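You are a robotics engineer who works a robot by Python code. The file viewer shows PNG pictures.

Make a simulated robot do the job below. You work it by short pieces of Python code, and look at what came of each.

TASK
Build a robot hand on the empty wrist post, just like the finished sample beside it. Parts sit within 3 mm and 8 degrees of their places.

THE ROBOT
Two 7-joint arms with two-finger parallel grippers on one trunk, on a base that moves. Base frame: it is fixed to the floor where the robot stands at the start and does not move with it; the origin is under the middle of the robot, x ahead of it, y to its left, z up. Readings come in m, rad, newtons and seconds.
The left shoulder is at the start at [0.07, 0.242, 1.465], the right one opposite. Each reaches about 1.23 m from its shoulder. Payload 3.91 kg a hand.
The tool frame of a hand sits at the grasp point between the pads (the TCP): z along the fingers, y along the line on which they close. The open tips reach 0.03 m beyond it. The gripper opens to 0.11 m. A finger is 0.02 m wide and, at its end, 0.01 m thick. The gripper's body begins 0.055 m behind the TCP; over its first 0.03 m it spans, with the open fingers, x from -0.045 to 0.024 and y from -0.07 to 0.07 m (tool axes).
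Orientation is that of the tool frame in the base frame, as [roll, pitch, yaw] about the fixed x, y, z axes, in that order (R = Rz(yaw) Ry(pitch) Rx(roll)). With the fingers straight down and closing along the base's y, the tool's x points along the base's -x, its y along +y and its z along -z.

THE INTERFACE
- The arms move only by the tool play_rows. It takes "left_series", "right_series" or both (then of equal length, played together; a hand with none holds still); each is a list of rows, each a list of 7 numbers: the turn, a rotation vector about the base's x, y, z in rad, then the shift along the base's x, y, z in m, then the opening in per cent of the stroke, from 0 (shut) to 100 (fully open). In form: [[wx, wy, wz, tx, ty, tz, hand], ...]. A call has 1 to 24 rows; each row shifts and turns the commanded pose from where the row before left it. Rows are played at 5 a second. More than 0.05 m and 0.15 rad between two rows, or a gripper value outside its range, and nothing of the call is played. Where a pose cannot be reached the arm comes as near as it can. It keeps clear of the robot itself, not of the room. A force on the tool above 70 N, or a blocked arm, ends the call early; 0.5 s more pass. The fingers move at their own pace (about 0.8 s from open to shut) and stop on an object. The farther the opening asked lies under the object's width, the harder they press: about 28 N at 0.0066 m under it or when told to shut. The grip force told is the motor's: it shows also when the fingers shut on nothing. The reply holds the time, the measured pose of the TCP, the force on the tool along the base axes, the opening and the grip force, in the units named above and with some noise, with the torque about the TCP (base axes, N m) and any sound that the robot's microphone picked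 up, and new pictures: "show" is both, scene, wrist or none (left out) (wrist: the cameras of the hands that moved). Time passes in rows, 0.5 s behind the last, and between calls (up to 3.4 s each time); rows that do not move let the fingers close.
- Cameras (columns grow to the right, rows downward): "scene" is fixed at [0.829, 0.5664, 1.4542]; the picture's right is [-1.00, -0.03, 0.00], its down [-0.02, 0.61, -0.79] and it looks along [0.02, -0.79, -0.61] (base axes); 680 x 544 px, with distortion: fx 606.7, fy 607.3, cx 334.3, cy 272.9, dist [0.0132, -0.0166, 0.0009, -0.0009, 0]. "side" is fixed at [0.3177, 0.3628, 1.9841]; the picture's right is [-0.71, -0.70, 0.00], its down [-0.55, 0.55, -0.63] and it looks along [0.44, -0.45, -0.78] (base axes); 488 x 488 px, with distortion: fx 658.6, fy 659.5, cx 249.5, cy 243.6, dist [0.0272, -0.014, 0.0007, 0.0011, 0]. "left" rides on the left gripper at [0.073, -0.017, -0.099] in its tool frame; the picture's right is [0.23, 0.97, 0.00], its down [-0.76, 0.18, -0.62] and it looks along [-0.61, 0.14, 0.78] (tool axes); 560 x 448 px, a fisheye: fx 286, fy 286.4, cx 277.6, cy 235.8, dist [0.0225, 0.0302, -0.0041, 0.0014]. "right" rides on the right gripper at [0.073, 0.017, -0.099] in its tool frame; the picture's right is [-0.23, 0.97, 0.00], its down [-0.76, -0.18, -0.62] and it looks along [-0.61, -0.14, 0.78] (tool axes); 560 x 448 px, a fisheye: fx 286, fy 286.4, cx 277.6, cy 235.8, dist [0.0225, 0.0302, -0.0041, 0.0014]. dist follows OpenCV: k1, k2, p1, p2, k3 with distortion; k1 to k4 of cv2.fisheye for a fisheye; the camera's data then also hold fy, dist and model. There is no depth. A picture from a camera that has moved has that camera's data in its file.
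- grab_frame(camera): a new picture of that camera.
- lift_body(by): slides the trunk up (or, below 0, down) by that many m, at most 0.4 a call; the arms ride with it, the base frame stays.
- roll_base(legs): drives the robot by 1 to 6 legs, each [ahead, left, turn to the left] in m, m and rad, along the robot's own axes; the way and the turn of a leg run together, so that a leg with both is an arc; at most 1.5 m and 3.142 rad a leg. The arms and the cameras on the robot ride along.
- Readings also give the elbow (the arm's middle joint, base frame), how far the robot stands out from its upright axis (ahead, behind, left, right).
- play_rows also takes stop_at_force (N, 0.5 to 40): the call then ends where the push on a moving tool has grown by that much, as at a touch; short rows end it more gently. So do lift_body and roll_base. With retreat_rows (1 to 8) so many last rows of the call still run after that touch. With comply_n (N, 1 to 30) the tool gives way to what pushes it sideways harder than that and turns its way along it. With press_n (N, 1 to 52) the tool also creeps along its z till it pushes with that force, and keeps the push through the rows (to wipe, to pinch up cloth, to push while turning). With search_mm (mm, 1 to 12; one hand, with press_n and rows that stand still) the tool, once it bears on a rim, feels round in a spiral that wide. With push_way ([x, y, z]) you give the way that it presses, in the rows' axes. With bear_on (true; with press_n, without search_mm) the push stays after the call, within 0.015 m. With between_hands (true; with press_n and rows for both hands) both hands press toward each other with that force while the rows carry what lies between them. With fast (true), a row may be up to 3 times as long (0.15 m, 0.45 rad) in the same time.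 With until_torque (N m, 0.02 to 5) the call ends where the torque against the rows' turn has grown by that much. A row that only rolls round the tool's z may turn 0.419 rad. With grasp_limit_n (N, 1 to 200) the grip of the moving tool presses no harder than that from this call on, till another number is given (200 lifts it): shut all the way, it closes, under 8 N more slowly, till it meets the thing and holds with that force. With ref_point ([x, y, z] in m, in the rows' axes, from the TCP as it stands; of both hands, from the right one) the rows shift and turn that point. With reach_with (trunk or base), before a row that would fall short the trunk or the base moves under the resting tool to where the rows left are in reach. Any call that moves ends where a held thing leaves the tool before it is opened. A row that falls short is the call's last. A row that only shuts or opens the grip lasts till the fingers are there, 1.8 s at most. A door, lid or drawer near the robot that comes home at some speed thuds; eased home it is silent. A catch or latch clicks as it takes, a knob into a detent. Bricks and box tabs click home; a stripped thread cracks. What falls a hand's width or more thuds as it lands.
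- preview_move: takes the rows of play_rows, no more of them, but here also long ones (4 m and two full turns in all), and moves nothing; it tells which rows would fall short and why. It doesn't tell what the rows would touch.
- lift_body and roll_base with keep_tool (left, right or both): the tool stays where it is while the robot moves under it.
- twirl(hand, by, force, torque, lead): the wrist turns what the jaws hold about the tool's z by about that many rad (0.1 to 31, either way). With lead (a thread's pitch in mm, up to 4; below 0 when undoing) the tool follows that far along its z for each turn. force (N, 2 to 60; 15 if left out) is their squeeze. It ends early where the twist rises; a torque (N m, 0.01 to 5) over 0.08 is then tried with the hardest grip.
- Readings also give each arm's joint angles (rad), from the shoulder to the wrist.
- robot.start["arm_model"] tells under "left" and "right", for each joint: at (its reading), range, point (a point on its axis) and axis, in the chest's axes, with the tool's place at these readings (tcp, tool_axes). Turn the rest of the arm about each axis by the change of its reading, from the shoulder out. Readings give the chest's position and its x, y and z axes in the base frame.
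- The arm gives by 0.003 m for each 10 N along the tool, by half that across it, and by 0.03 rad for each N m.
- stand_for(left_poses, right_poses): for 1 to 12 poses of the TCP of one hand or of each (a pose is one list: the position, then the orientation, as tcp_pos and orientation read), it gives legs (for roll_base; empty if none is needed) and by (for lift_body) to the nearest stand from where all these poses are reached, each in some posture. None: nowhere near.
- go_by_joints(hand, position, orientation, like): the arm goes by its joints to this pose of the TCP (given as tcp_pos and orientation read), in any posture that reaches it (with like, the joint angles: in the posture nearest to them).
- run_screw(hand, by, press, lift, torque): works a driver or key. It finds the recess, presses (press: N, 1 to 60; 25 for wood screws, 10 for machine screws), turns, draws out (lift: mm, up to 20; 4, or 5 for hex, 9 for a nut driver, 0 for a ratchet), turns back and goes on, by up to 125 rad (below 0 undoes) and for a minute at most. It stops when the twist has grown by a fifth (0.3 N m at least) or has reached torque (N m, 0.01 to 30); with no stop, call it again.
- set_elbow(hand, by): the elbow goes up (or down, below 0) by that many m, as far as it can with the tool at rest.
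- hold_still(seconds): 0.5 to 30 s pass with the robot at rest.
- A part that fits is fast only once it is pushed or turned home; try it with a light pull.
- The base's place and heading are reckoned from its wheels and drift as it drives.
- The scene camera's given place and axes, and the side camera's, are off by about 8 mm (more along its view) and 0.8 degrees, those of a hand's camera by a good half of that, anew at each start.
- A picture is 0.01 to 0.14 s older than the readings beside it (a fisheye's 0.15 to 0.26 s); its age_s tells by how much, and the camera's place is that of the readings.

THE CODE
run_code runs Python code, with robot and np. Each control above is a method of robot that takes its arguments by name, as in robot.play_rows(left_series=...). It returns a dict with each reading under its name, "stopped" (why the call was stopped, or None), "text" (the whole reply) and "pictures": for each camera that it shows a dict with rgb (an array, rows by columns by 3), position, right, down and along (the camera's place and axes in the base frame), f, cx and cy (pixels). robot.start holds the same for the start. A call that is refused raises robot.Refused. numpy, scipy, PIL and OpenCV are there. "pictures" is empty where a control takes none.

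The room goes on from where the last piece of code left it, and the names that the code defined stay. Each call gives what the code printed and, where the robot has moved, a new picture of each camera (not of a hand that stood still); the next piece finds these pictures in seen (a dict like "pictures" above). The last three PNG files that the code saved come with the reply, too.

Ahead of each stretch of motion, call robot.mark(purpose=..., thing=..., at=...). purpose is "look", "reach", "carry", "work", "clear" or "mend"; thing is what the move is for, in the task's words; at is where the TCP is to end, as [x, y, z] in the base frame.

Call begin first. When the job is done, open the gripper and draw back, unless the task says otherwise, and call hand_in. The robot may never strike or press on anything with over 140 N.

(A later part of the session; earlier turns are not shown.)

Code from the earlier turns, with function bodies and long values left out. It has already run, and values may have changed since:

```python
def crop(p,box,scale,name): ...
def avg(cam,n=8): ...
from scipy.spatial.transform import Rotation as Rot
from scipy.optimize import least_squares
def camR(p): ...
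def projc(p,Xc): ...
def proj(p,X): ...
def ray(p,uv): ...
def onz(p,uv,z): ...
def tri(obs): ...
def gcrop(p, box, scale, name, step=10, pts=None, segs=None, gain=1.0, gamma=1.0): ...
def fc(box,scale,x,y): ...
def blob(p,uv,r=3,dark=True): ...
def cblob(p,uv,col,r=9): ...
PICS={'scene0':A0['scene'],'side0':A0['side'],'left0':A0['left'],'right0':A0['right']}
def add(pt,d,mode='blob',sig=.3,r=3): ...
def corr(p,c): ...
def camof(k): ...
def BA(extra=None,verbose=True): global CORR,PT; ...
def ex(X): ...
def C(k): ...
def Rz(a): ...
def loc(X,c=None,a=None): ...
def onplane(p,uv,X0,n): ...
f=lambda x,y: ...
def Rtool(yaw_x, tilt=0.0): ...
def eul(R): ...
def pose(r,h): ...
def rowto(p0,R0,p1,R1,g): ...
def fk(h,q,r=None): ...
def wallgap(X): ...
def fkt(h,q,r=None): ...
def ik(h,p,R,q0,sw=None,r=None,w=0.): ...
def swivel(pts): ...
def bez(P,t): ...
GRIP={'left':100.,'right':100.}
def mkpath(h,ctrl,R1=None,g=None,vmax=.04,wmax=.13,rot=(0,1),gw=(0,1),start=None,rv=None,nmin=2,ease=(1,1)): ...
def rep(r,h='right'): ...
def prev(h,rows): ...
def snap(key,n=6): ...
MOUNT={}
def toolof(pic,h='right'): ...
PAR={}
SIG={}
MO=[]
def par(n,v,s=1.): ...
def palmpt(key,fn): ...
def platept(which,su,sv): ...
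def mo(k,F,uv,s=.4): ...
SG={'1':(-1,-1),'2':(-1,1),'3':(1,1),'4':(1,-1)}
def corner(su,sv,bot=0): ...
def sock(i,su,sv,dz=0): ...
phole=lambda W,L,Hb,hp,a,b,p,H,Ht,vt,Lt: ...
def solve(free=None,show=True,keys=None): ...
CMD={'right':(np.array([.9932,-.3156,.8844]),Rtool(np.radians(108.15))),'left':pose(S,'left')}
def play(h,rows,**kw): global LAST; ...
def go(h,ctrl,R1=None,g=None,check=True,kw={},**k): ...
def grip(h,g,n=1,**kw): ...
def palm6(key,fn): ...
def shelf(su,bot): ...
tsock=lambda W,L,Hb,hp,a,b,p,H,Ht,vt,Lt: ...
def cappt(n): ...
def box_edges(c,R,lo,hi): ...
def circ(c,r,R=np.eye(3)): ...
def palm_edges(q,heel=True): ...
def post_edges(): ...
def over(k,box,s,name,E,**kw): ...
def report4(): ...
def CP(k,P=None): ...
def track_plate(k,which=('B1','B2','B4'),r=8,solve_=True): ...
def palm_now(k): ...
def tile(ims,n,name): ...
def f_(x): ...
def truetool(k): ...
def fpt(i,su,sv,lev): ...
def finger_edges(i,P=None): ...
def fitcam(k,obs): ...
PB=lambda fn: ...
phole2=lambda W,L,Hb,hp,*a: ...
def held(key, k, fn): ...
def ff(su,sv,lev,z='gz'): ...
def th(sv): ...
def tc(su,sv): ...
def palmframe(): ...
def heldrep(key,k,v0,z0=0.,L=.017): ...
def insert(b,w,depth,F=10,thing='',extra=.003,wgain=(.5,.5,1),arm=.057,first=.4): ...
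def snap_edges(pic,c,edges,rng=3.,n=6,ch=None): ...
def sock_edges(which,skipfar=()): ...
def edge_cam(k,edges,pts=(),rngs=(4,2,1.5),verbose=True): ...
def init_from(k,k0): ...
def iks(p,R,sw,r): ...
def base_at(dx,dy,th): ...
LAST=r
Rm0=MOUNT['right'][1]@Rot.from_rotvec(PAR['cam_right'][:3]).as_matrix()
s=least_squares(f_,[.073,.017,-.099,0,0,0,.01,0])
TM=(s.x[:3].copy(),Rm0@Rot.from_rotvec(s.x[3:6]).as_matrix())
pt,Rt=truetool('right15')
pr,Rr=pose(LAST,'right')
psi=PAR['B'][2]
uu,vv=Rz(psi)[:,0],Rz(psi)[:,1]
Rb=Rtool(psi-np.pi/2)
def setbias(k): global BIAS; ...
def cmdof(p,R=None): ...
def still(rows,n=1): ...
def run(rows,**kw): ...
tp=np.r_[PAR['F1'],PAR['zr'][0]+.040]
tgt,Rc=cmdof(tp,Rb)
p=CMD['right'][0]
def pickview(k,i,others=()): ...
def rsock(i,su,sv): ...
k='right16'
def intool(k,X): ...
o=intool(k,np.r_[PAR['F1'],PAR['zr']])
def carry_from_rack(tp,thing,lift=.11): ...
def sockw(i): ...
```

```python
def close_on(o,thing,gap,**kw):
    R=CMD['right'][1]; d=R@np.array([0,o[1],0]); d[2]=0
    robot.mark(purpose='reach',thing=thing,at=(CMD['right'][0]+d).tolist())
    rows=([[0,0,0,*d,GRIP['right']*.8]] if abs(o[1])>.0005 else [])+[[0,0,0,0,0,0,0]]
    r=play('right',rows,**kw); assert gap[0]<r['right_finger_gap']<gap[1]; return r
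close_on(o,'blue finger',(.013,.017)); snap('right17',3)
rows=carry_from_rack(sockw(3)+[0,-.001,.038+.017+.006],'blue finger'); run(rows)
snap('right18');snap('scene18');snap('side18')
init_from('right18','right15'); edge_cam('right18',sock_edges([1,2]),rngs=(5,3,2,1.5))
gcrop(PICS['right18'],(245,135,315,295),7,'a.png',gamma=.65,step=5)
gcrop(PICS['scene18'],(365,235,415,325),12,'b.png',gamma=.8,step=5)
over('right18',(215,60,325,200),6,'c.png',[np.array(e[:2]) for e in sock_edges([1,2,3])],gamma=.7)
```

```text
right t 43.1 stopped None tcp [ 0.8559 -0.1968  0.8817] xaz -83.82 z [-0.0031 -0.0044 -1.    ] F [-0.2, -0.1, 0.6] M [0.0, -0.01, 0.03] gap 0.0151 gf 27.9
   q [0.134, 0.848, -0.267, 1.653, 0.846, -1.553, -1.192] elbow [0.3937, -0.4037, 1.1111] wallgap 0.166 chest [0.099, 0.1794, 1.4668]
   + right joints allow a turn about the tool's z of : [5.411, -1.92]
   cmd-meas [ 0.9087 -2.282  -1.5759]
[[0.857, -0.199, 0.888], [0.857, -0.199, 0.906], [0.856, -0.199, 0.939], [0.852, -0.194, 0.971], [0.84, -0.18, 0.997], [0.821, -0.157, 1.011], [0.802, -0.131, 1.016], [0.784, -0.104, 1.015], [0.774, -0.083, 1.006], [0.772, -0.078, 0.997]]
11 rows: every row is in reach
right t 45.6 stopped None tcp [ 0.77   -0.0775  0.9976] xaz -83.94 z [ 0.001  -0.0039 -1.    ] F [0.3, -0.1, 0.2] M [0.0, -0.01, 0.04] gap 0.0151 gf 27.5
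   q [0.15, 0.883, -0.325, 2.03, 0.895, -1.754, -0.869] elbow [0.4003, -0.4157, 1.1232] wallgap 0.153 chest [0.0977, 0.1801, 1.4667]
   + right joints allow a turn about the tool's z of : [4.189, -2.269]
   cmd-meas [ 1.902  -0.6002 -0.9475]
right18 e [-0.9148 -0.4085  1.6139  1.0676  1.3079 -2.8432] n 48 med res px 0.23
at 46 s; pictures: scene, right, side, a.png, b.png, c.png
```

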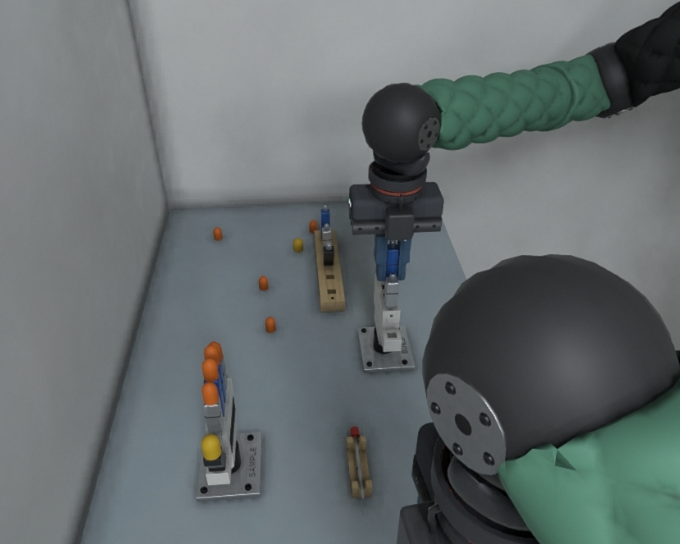

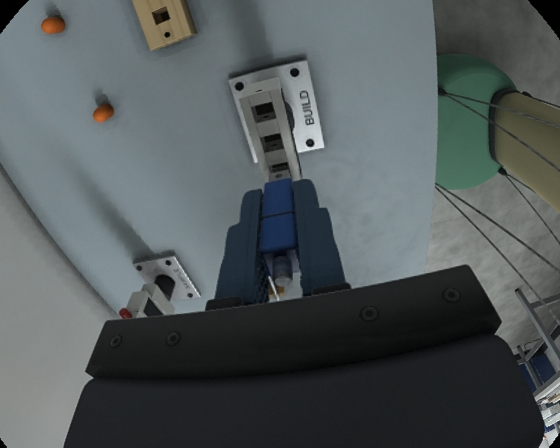

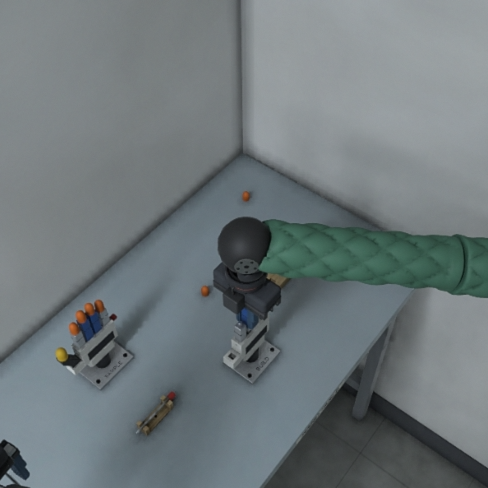

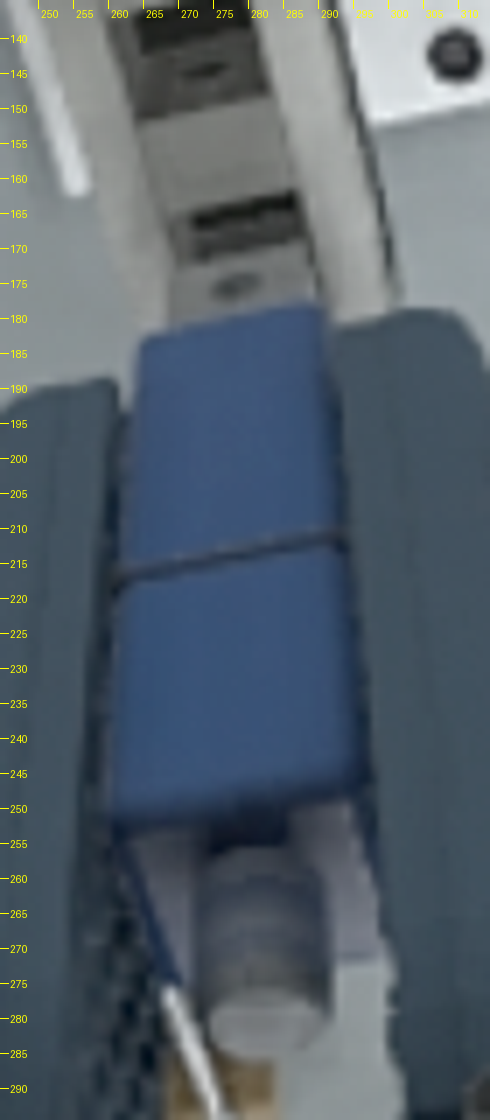

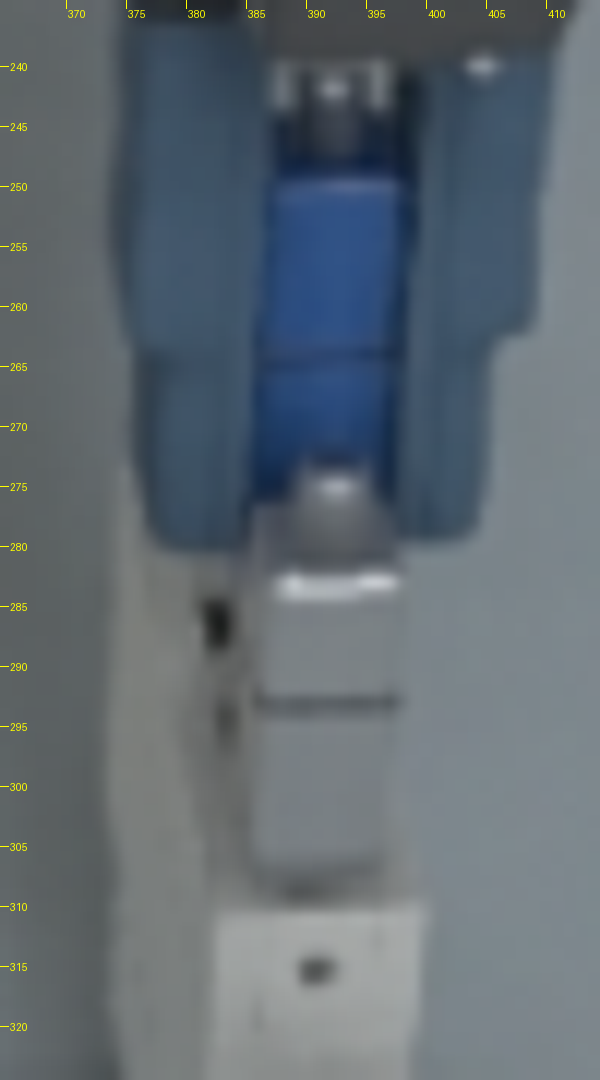

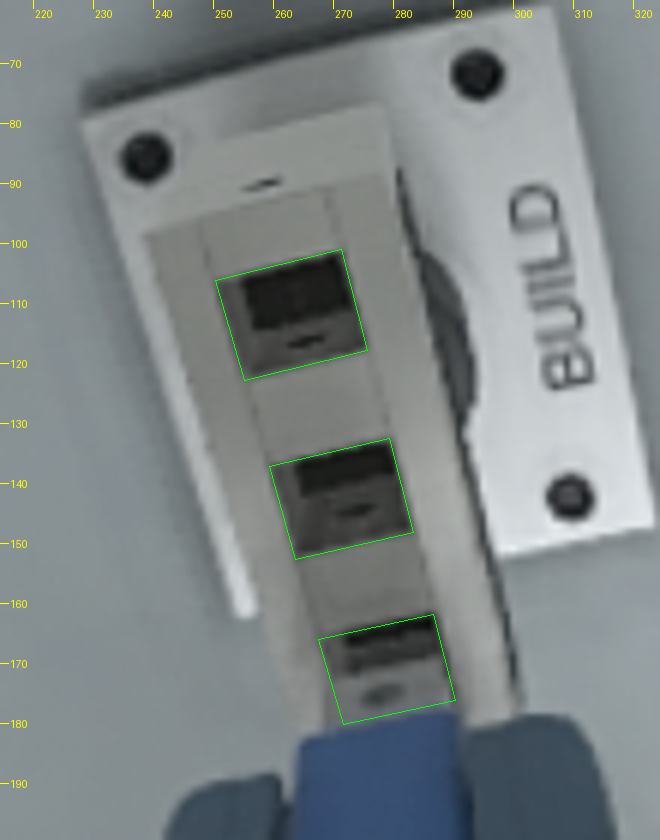

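```python
def reg_palm(k,socks,like='right15',screws=('B1','B2','B4'),rack=True):
    init_from(k,like); MO[:]=[m for m in MO if m[0]!=k]
    SIG['e_'+k]=(np.zeros(6),np.array([.002]*3+[.002]*3))
    for n in screws:
        F=platept('B',*SG[n[1]]); uv=proj(CP(k),F(PAR))[0]; b=blob(PICS[k],blob(PICS[k],uv,7),6); mo(k,F,b,.3)
    if rack:
        F=lambda P:P['R1']; uv=proj(CP(k),F(PAR))[0]
        if 6<uv[1] and uv[0]>6: mo(k,F,blob(PICS[k],blob(PICS[k],uv,5),4),.4)
    solve(free=['e_'+k],keys=[k],show=False); e0=PAR['e_'+k].copy()
    if socks:
        edge_cam(k,sock_edges(socks),rngs=(3,2,1.5),verbose=False)
        for i in socks:
            for su in(1,-1):
                for sv in(1,-1): F=PB(sock(i,su,sv)); mo(k,F,proj(CP(k),F(PAR))[0],.3)
    # the palm may sit a little differently on its post
    SIG['palmB']=(PAR['palmB'].copy(),np.array([.0003,.0003,.0001,.003,.003,.006]))
    solve(free=['e_'+k,'palmB'],keys=[k])
k='right18'; reg_palm(k,[1,2])
def fit_held(key,k,obs,ks=None,sobs=(),z0=.038,zs=.0012):
    par(key,[0,0,z0,0,0,0],[.003,.0003,zs,.006,.003,.005]); keys=[k]
    for fn,uv,s_ in obs: mo(k,held(key,k,fn),uv,s_)
    if ks:
        for fn,uv,s_ in sobs: mo(ks,held(key,k,fn),uv,s_)
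        keys.append(ks)
    solve(free=[key,'e_'+k],keys=keys)
fit_held('h1',k,[(th(-1),(278,175.6),.4),(tc(1,-1),(268.4,173.4),.7),(tc(-1,-1),(288,169.3),.7),(ff(1,-1,0,'bz'),(260.5,217.5),.7),(ff(-1,-1,0,'bz'),(294.3,210.7),.7),(ff(0,0,2,'bz'),(282.3,280.7),.5),(ff(1,-1,-1),(264,182.9),.8),(ff(-1,-1,-1),(291,177.2),.8)],'scene18',[(ff(0,1,0,'bz'),(392,264.4),.4),(ff(0,1,1,'bz'),(392.7,249.7),.6)])
b,w=heldrep('h1',k,.5*PAR['pd'][6]); setbias(k)
```

```text
cost 2.3 n 40
  e_right18 [-0.0007  0.0007  0.0011  0.0011  0.0013 -0.0025] +- [1.7 1.7 1.6 0.5 0.5 0.5]
  palmB [ 0.7724 -0.0872  0.9315  0.001   0.0013  0.1034] +- [0.2 0.2 0.1 3.  3.  3.9]
   right18 rms 0.06 max 0.25;
cost 7.1 n 60
  h1 [ 0.0002  0.0001  0.0382  0.0004  0.0004 -0.0007] +- [0.3 0.1 0.5 4.2 2.2 4.9]
  e_right18 [-0.0004  0.0007  0.0012  0.0011  0.0013 -0.0023] +- [1.3 1.4 1.4 0.2 0.3 0.5]
   right18 rms 0.30 max 1.23;   scene18 rms 0.42 max 0.56;
tenon end from socket mm [-0.7133 -0.2611 10.229 ] rot deg [-0.2653 -0.0194  0.0298]
bias mm [-1.0495  0.9104  0.2615] mrad [-0.6399  3.0706 -4.5611]
at 46 s; pictures: none, as the robot has not moved
```

```python
r=insert(b,w,.017,F=16,thing='blue finger',extra=.007)
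snap('right19');snap('scene19')
reg_palm('right19',[1,2]); heldrep('h1','right19',.5*PAR['pd'][6],L=0); setbias('right19')
gcrop(PICS['right19'],(225,90,325,295),5,'a.png',gamma=.65,step=10)
```

```text
right t 47.9 stopped stopped in row 8 (right hand): the force on the tool changed by as much as was asked; the commanded pose now lies on the row's line, as far along as the tool got tcp [ 0.7733 -0.0755  0.9731] xaz -83.82 z [ 0.0041 -0.0046 -1.    ] F [-1.4, 0.0, 2.9] M [-0.03, 0.06, -0.02] gap 0.0151 gf 28.3
   q [0.14, 0.874, -0.347, 2.0, 0.867, -1.714, -0.88] elbow [0.3972, -0.4099, 1.1195] wallgap 0.160 chest [0.0977, 0.18, 1.4665]
   + right joints allow a turn about the tool's z of : [4.189, -2.269]
   + stopped in row 8 (right hand) : the force on the tool changed by as much as was asked; the commanded pose now lies on the row's line, as far along as the tool got
   cmd-meas [0. 0. 0.]
went down mm 24.5 of 27.2
cost 1.9 n 40
  e_right19 [-0.0006  0.0004  0.0005  0.0023 -0.0006 -0.0015] +- [1.7 1.7 1.5 0.4 0.4 0.4]
  palmB [ 0.7725 -0.0871  0.9315  0.0009  0.0013  0.1033] +- [0.2 0.2 0.1 3.  3.  3.6]
   right19 rms 0.07 max 0.23;
tenon end from socket mm [0.0363 0.3982 0.8299] rot deg [-0.2284 -0.4994  0.0191]
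bias mm [-2.0584 -0.9513 -2.5855] mrad [ 1.9583 -4.0054 -3.4685]
at 48 s; pictures: scene, right, side, a.png
```

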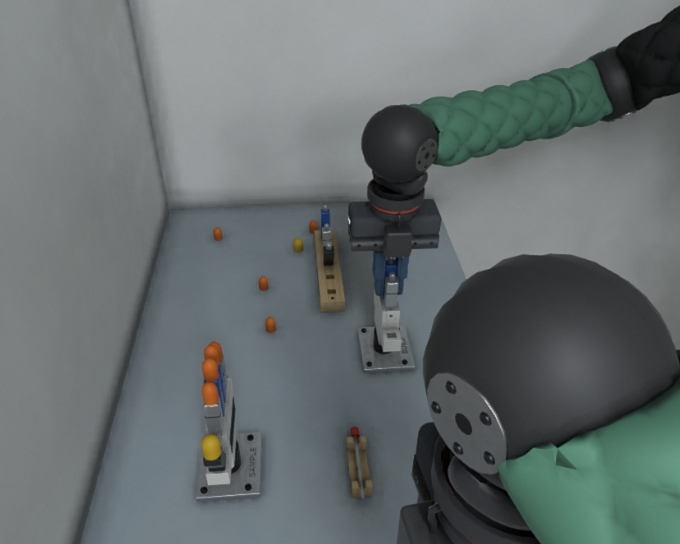

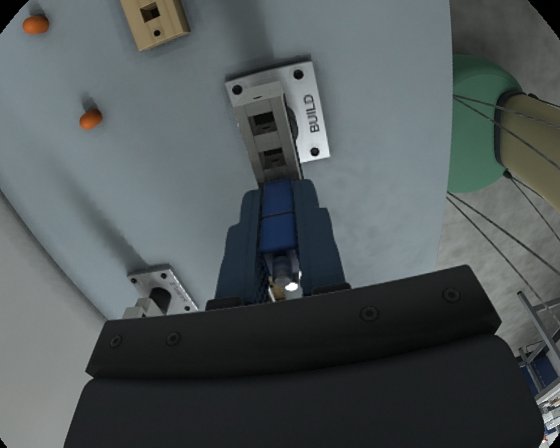

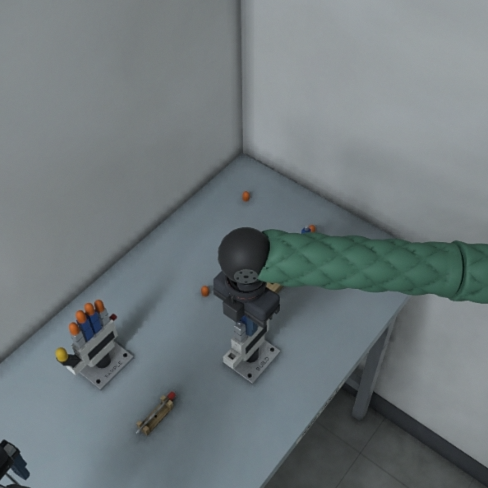

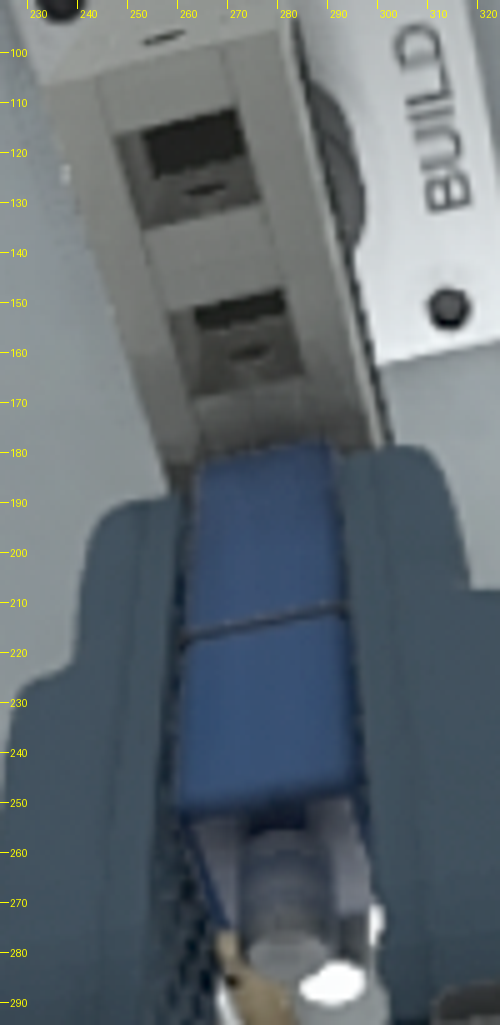

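```python
def leave_and_reach(tp,R1,g,thing_left,thing,gopen=27,via=None,up=.045,back=.04):
    p=CMD['right'][0]; tgt,Rc=cmdof(tp,R1)
    robot.mark(purpose='clear',thing=thing_left,at=(p+[0,0,.02]).tolist())
    play('right',[[0,0,0,0,0,0,gopen],[0,0,0,0,0,.006,gopen]])
    p=CMD['right'][0]
    ctrl=via(p,tgt) if via else [p+[0,0,up]-vv*back*.3,p+[0,0,up+.01]-vv*back*2,tgt+[0,0,.14],tgt+[0,0,.09],tgt]
    rows=still(mkpath('right',ctrl,Rc,g,start=CMD['right'],vmax=.04,rot=(.15,.8),gw=(.2,.6)))
    print(np.round(p+np.cumsum(np.array(rows)[:,3:6],0),3).tolist())
    robot.mark(purpose='reach',thing=thing,at=tp.tolist())
    return run(rows)
BIAS=(np.array([-.0012,-.0005,-.0025]),Rot.from_rotvec([.002,0,-.004]).as_matrix())
leave_and_reach(np.r_[PAR['F5'],PAR['zr'][0]+.039],Rb,27,'blue finger','second blue finger')
snap('right20'); init_from('right20','right16'); pickview('right20',5)
```

```text
right t 49.1 stopped None tcp [ 0.7722 -0.0763  0.9787] xaz -83.82 z [ 0.0061 -0.0044 -1.    ] F [0.3, 0.3, -0.7] M [0.01, 0.01, 0.0] gap 0.0293 gf 0.1
   q [0.141, 0.878, -0.344, 2.007, 0.873, -1.719, -0.874] elbow [0.3959, -0.4142, 1.1206] wallgap 0.155 chest [0.0973, 0.18, 1.4667]
   + right joints allow a turn about the tool's z of : [4.189, -2.269]
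   cmd-meas [1.1 0.8 0.4]
[[0.774, -0.083, 0.994], [0.782, -0.115, 1.011], [0.793, -0.15, 1.017], [0.805, -0.186, 1.018], [0.818, -0.221, 1.015], [0.832, -0.255, 1.009], [0.845, -0.289, 0.999], [0.859, -0.32, 0.983], [0.869, -0.344, 0.957], [0.874, -0.356, 0.921], [0.875, -0.357, 0.893], [0.875, -0.357, 0.88], [0.875, -0.357, 0.88]]
13 rows: every row is in reach
right t 51.9 stopped None tcp [ 0.8744 -0.3585  0.8816] xaz -83.31 z [ 0.0005  0.0011 -1.    ] F [-0.4, 0.3, 0.2] M [-0.04, 0.0, -0.02] gap 0.0293 gf 0.0
   q [0.084, 0.995, -0.209, 1.464, 1.002, -1.414, -1.415] elbow [0.3856, -0.4589, 1.1735] wallgap 0.112 chest [0.0992, 0.1783, 1.4674]
   + right joints allow a turn about the tool's z of : [5.934, -1.571]
   cmd-meas [ 0.6646  1.0135 -1.3375]
at 52 s; pictures: scene, right, side, a.png, b.png
```

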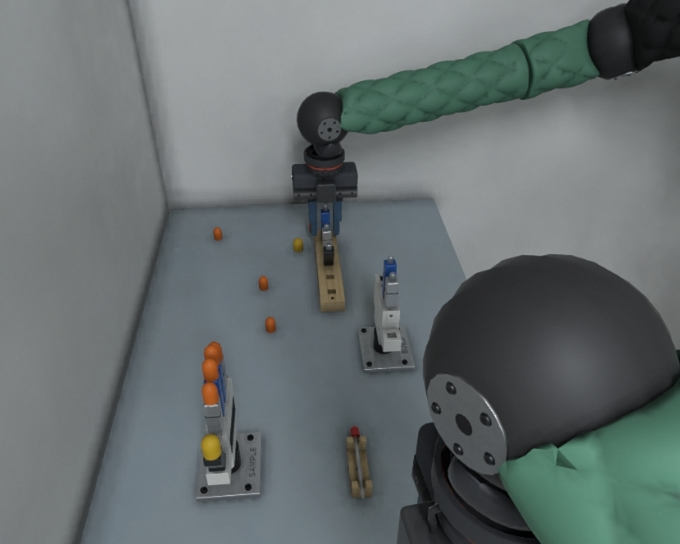

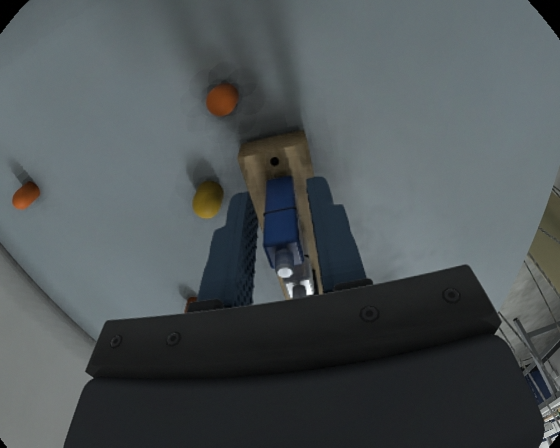

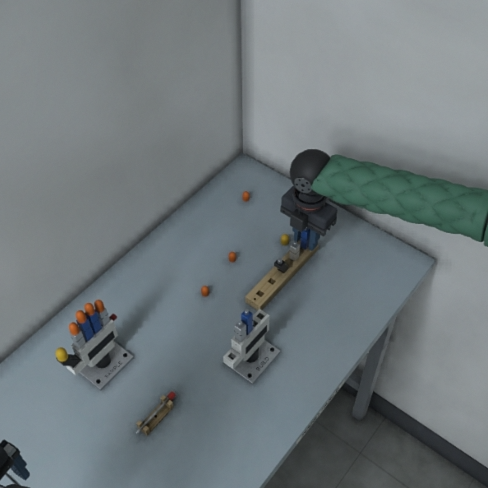

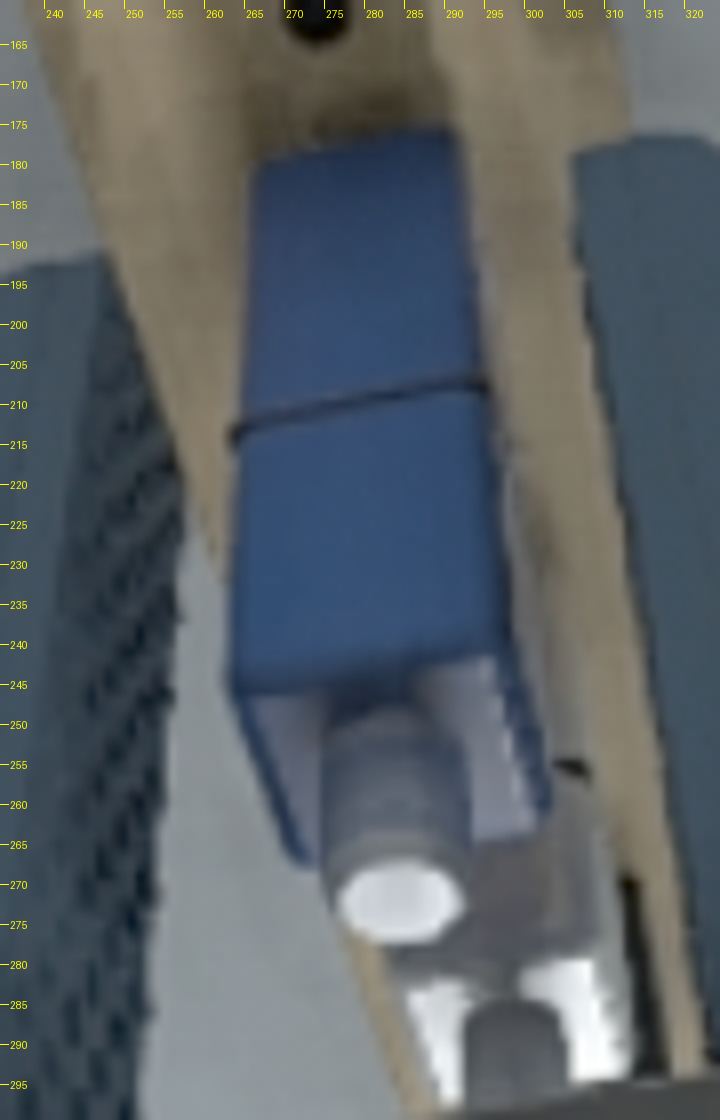

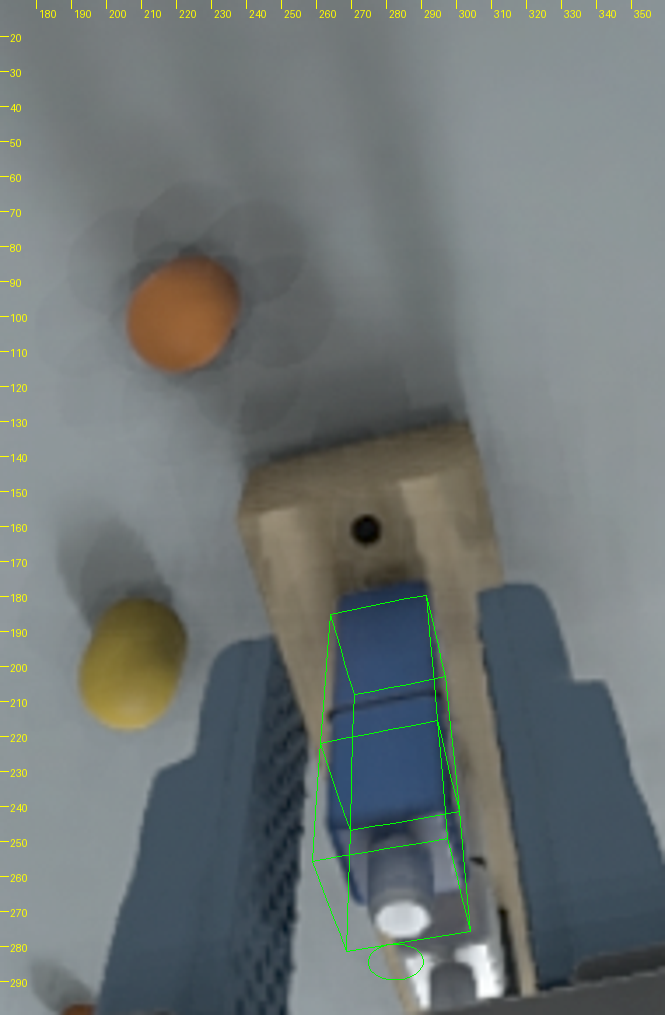

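```python
print(LAST['stands out'])
k='right20'; SIG['e_'+k]=(np.zeros(6),np.array([.002]*3+[.003]*3))
fitcam(k,[(fpt(5,0,0,2),(284.6,272.2),.5),(fpt(5,1,-1,0),(262.7,213.5),.7),(fpt(5,-1,-1,0),(295.5,206.8),.7),(fpt(5,1,-1,-1),(265.3,179.8),1.),(fpt(5,-1,-1,-1),(292,174.5),1.),(fpt(4,-1,-1,0),(308,255),1.),
 (lambda P:P['R2'],blob(PICS[k],(274.3,161),6),.5),(cappt('C3'),cblob(PICS[k],(222,99),None,24),1.),(cappt('CY'),cblob(PICS[k],(207.5,199),None,24),1.),(cappt('C1'),cblob(PICS[k],(26,196),None,20),1.)])
o=intool(k,np.r_[PAR['F5'],PAR['zr']]); print('in tool mm',o*1000); B0=BIAS; setbias(k)
assert abs(o[1])<.002 and abs(o[0])<.002
close_on(o,'second blue finger',(.013,.017)); snap('right21',3)
BIAS=(np.array([-.0012,.0003,-.0005]),Rot.from_rotvec([.001,.001,-.004]).as_matrix())
rows=carry_from_rack(sockw(2)+[0,-.001,o[2]+.017+.004],'second blue finger'); run(rows)
snap('right22');snap('scene22');snap('side22')
gcrop(PICS['right22'],(245,135,315,295),7,'a.png',gamma=.65,step=5)
gcrop(PICS['scene22'],(365,225,415,325),11,'b.png',gamma=.8,step=5)
reg_palm('right22',[1])
over('right22',(215,60,325,200),6,'c.png',[np.array(e[:2]) for e in sock_edges([1,2])],gamma=.7)
```

```text
[0.762, 0.27, 0.6, 0.813]
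cost 8.1 n 30
  e_right20 [-0.0002  0.0002  0.0019  0.      0.0021 -0.0058] +- [1.9 1.8 1.9 0.3 0.3 0.6]
   right20 rms 0.62 max 1.60;
in tool mm [-1.373   0.6076 44.0323]
bias mm [-0.4916 -1.9229  2.5292] mrad [ 4.9221 -1.1896  1.2212]
right t 52.8 stopped None tcp [ 0.8737 -0.3588  0.8789] xaz -83.19 z [-0.0027  0.0007 -1.    ] F [-0.5, -0.3, 0.1] M [-0.01, 0.0, 0.03] gap 0.0154 gf 27.8
   q [0.084, 0.995, -0.209, 1.464, 1.005, -1.414, -1.417] elbow [0.3856, -0.4589, 1.1735] wallgap 0.112 chest [0.099, 0.1783, 1.4674]
   + right joints allow a turn about the tool's z of : [5.934, -1.571]
   cmd-meas [0.7609 1.2446 1.3625]
[[0.874, -0.358, 0.888], [0.874, -0.358, 0.906], [0.874, -0.356, 0.941], [0.869, -0.344, 0.972], [0.859, -0.318, 0.993], [0.847, -0.288, 1.004], [0.834, -0.257, 1.011], [0.822, -0.225, 1.015], [0.809, -0.193, 1.017], [0.797, -0.16, 1.016], [0.785, -0.128, 1.013], [0.777, -0.105, 1.006], [0.775, -0.098, 0.997]]
14 rows: every row is in reach
right t 55.8 stopped None tcp [ 0.7734 -0.0977  0.9969] xaz -83.71 z [-0.0007  0.0009 -1.    ] F [-0.3, 0.2, -0.5] M [0.0, 0.03, 0.0] gap 0.0154 gf 27.8
   q [0.127, 0.923, -0.307, 2.018, 0.925, -1.717, -0.89] elbow [0.3922, -0.431, 1.1427] wallgap 0.139 chest [0.0978, 0.1793, 1.4676]
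   + right joints allow a turn about the tool's z of : [4.189, -2.269]
   cmd-meas [ 1.3101 -0.6702  0.1257]
cost 3.9 n 32
  e_right22 [ 0.0011 -0.0002  0.0011  0.0007 -0.0003 -0.0038] +- [1.8 1.7 1.7 0.5 0.5 0.7]
  palmB [ 0.7724 -0.0873  0.9315  0.0011  0.0013  0.1023] +- [0.2 0.2 0.1 3.  3.  5. ]
   right22 rms 0.14 max 0.26;
at 56 s; pictures: scene, right, side, a.png, b.png, c.png
```

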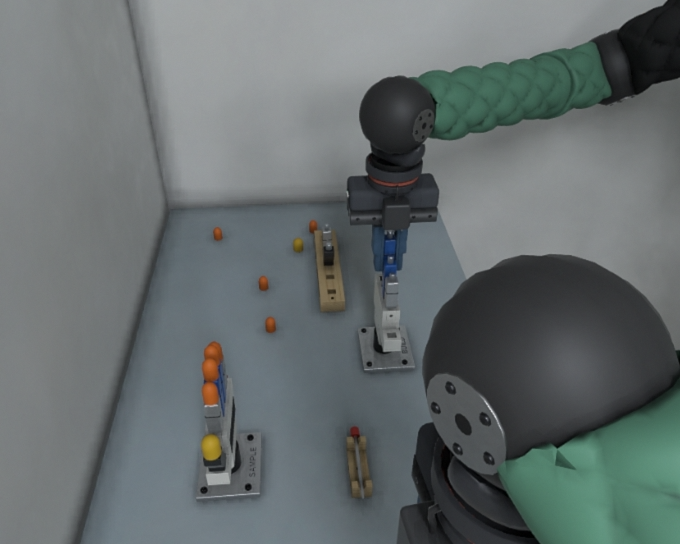

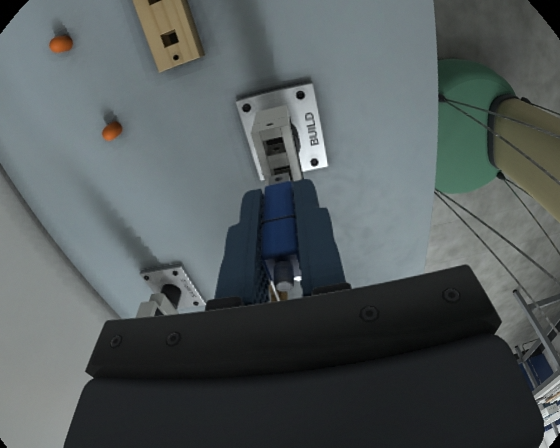

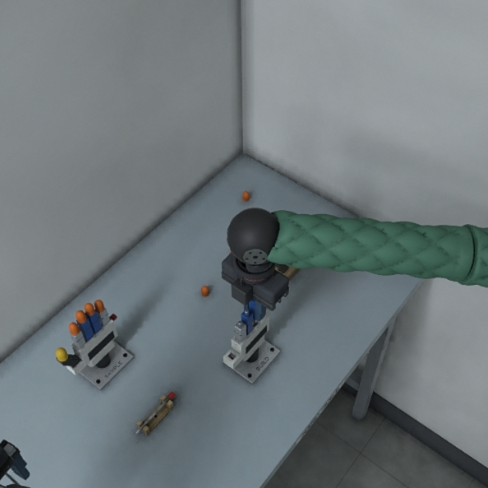

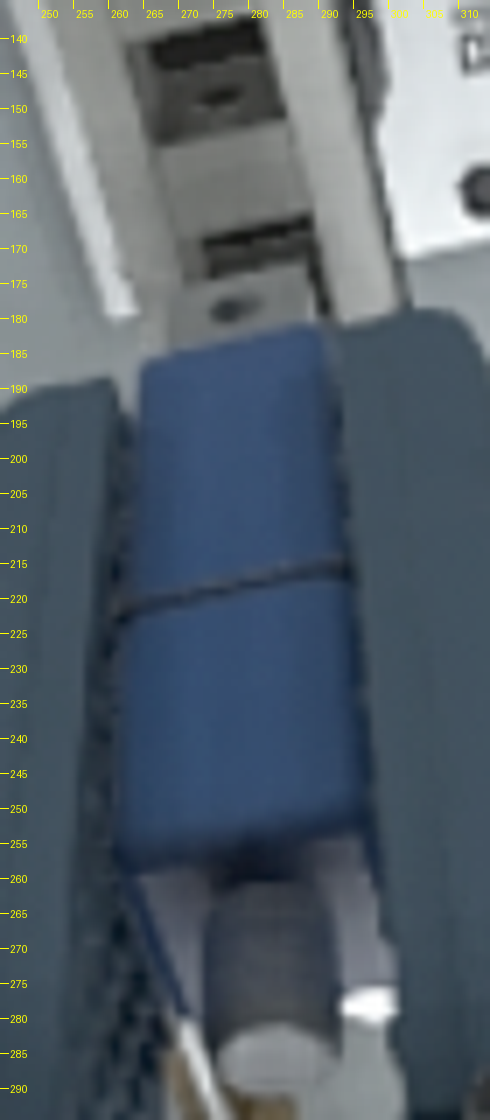

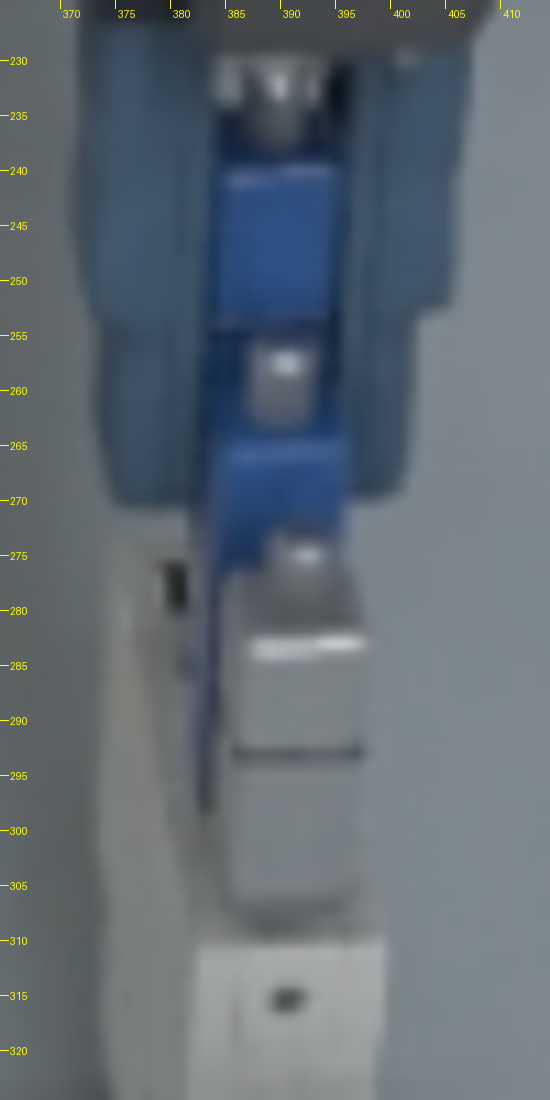

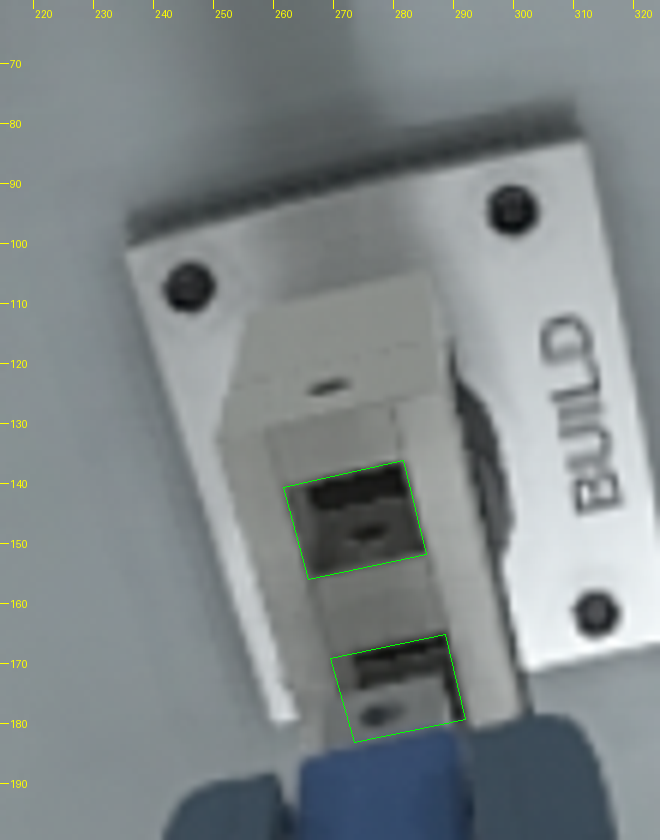

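```python
def settle(t=.5):
    global LAST
    LAST=robot.hold_still(seconds=t); rep(LAST)
settle(); snap('right23'); snap('scene23')
k='right23'; reg_palm(k,[1])
for kk in('right22','right23'): print(truetool(kk)[0], blob(PICS[kk],(278,178.6),5))
fit_held('h5',k,[(th(-1),(278.2,178.7),.4),(tc(1,-1),(268.4,176.2),.7),(tc(-1,-1),(288,172),.7),(ff(1,-1,0,'bz'),(260.8,222.2),.7),(ff(-1,-1,0,'bz'),(295,215),.7),(ff(0,0,2,'bz'),(284.2,286),.5),(ff(1,-1,-1),(264.2,186.2),.8),(ff(-1,-1,-1),(291.3,180.2),.8)],zs=.002)
b,w=heldrep('h5',k,-.5*PAR['pd'][6]); setbias(k)
print(proj(CP('scene23'),held('h5',k,ff(0,1,1,'bz'))(PAR)),proj(CP('scene23'),held('h5',k,ff(0,1,0,'bz'))(PAR)))
gcrop(PICS['scene23'],(370,225,410,275),12,'b.png',gamma=.8,step=5)
```

```text
right t 56.3 stopped None tcp [ 0.7735 -0.0976  0.9971] xaz -83.71 z [-0.0007  0.0009 -1.    ] F [0.4, 0.3, -0.3] M [-0.02, 0.01, 0.01] gap 0.0154 gf 28.6
   q [0.127, 0.923, -0.307, 2.018, 0.925, -1.717, -0.89] elbow [0.3922, -0.431, 1.1427] wallgap 0.139 chest [0.0977, 0.1794, 1.4676]
   + left_mean force : [-0.15, -0.05, -0.43]
   + right_mean force : [0.2, -0.34, -0.4]
cost 2.5 n 32
  e_right23 [ 0.0003 -0.0003  0.0013  0.0021 -0.0011 -0.0016] +- [1.7 1.7 1.7 0.5 0.5 0.6]
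  palmB [ 0.7724 -0.0873  0.9315  0.0011  0.0013  0.1023] +- [0.2 0.2 0.1 3.  3.  5. ]
   right23 rms 0.12 max 0.24;
[ 0.7739 -0.1001  0.997 ] [277.0126 175.8069]
[ 0.7727 -0.0989  0.995 ] [276.6428 175.4128]
cost 6.9 n 48
  h5 [-0.0006  0.0002  0.036   0.0002 -0.0034  0.0008] +- [0.5 0.1 0.7 5.1 2.7 4.9]
  e_right23 [ 0.0003 -0.0003  0.0013  0.0021 -0.0011 -0.0016] +- [1.4 1.4 1.5 0.3 0.3 0.6]
   right23 rms 0.30 max 1.08;
tenon end from socket mm [-1.0806 -0.7224 10.4958] rot deg [ 0.1164 -0.2085  0.4071]
bias mm [-1.986  -0.5455 -2.0711] mrad [3.8528 2.3589 1.3229]
[[391.2365 240.913 ]] [[390.1937 254.4801]]
at 56 s; pictures: scene, side, b.png
```

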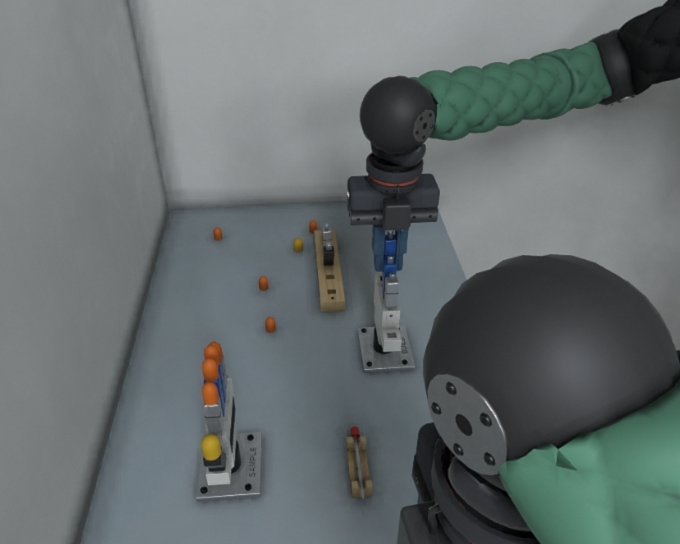

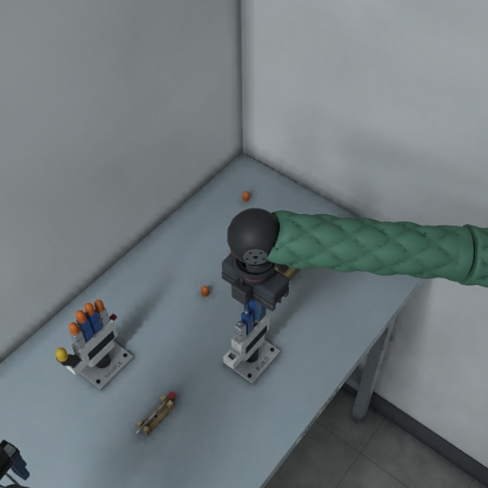

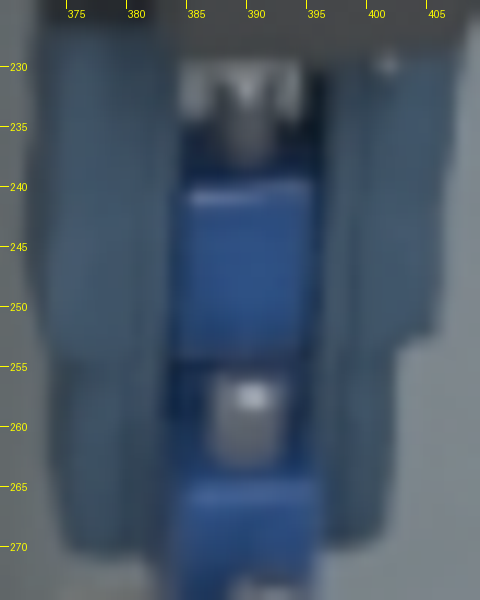

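```python
r=insert(b*[.85,1,1],w,.017,F=16,thing='second blue finger',extra=.007)
snap('right24');snap('scene24')
reg_palm('right24',[1]); heldrep('h5','right24',-.5*PAR['pd'][6],L=0); setbias('right24')
gcrop(PICS['right24'],(225,90,325,295),5,'a.png',gamma=.65,step=10)
```

```text
right t 58.6 stopped stopped in row 8 (right hand): the force on the tool changed by as much as was asked; the commanded pose now lies on the row's line, as far along as the tool got tcp [ 0.7756 -0.0971  0.9714] xaz -84.28 z [-0.0058  0.0014 -1.    ] F [-0.7, 0.4, 4.1] M [-0.01, 0.03, -0.02] gap 0.0154 gf 27.5
   q [0.117, 0.901, -0.321, 1.984, 0.895, -1.693, -0.902] elbow [0.3873, -0.422, 1.1307] wallgap 0.149 chest [0.0976, 0.1793, 1.4676]
   + right joints allow a turn about the tool's z of : [4.189, -2.269]
   + stopped in row 8 (right hand) : the force on the tool changed by as much as was asked; the commanded pose now lies on the row's line, as far along as the tool got
   cmd-meas [0. 0. 0.]
went down mm 25.7 of 27.5
cost 3.3 n 32
  e_right24 [-0.0001 -0.0007 -0.0001  0.0017 -0.0001 -0.0016] +- [1.7 1.7 1.6 0.4 0.4 0.6]
  palmB [ 0.7727 -0.0874  0.9315  0.001   0.0012  0.1043] +- [0.2 0.2 0.1 3.  3.  5. ]
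   right24 rms 0.16 max 0.29;
tenon end from socket mm [-0.0458  0.1639  1.3311] rot deg [ 0.2041 -0.017  -0.2617]
bias mm [-1.5184 -0.8147 -2.5996] mrad [ 2.5212 -0.9794 -0.7978]
at 59 s; pictures: scene, right, side, a.png
```

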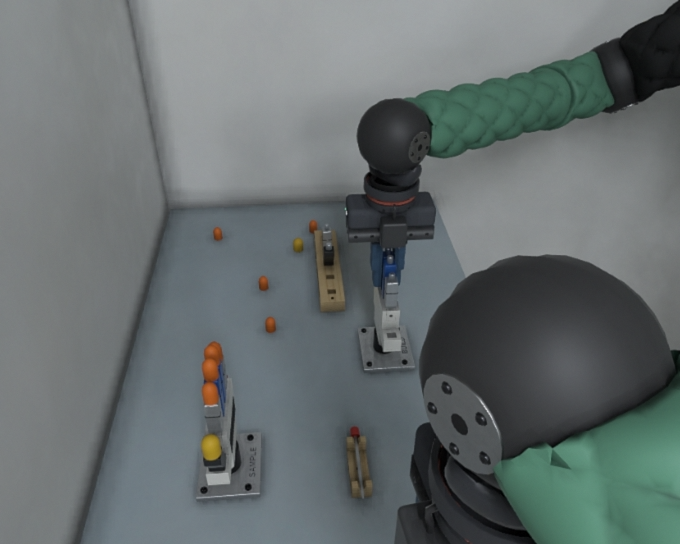

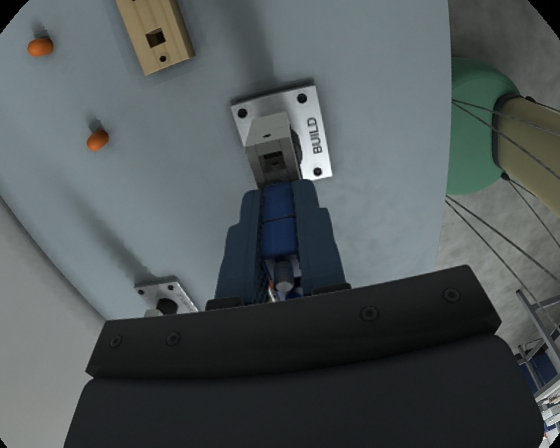

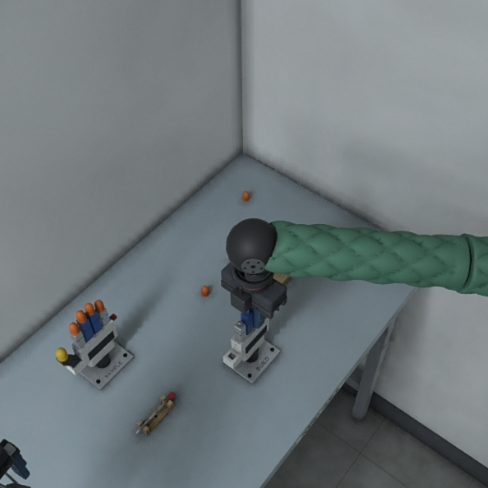

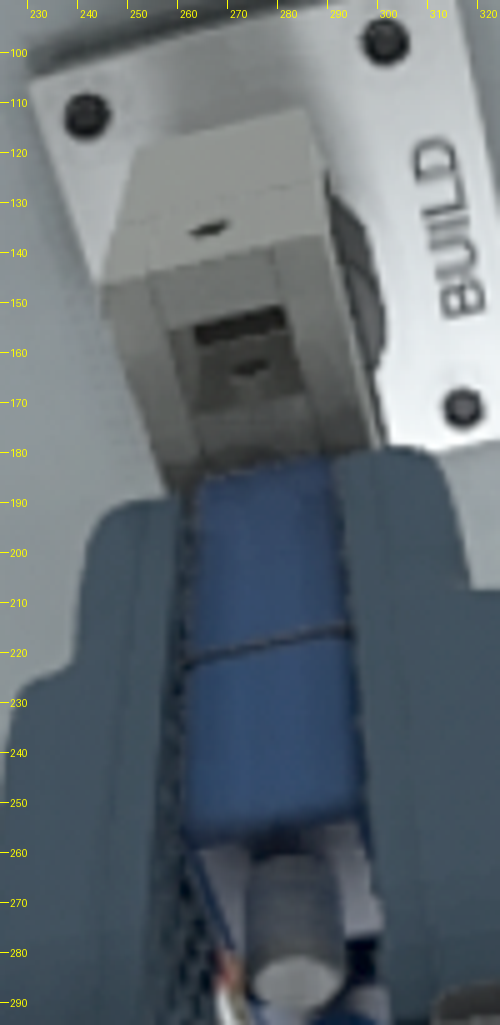

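```python
def still(rows,n=3): return rows+[[0,0,0,0,0,0,rows[-1][6]]]*n
BIAS=(np.array([-.0010,-.0005,-.003]),Rot.from_rotvec([.003,0,-.001]).as_matrix())
leave_and_reach(np.r_[PAR['F4'],PAR['zr'][0]+.039],Rb,27,'second blue finger','second grey finger')
snap('right25'); init_from('right25','right15'); pickview('right25',4)
```

```text
right t 59.7 stopped None tcp [ 0.7747 -0.0976  0.977 ] xaz -84.17 z [ 0.0033  0.0033 -1.    ] F [-0.1, -0.5, -1.1] M [0.02, 0.01, 0.0] gap 0.0293 gf 0.0
   q [0.112, 0.908, -0.316, 1.997, 0.897, -1.691, -0.897] elbow [0.389, -0.428, 1.1322] wallgap 0.142 chest [0.0977, 0.1794, 1.4677]
   + right joints allow a turn about the tool's z of : [4.189, -2.269]
   cmd-meas [0.9 0.5 0.4]
[[0.777, -0.104, 0.992], [0.784, -0.134, 1.01], [0.796, -0.167, 1.016], [0.81, -0.2, 1.016], [0.825, -0.232, 1.012], [0.84, -0.263, 1.001], [0.855, -0.29, 0.983], [0.866, -0.309, 0.955], [0.87, -0.317, 0.92], [0.871, -0.318, 0.893], [0.871, -0.318, 0.881], [0.871, -0.318, 0.881], [0.871, -0.318, 0.881], [0.871, -0.318, 0.881]]
14 rows: every row is in reach
right t 62.9 stopped None tcp [ 0.8691 -0.3181  0.8796] xaz -83.65 z [ 0.0103 -0.0059 -0.9999] F [-0.5, -0.1, 0.1] M [-0.01, -0.04, 0.02] gap 0.0293 gf 0.1
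   q [0.091, 0.974, -0.234, 1.524, 0.967, -1.428, -1.34] elbow [0.3842, -0.4501, 1.1629] wallgap 0.121 chest [0.0977, 0.178, 1.4693]
   + left_mean force : [-0.05, 0.07, 0.05]
   + right_mean force : [-0.09, -0.26, -0.34]
   + right joints allow a turn about the tool's z of : [5.934, -1.745]
   cmd-meas [1.5352 0.3465 1.1625]
at 63 s; pictures: scene, right, side, a.png, b.png
```

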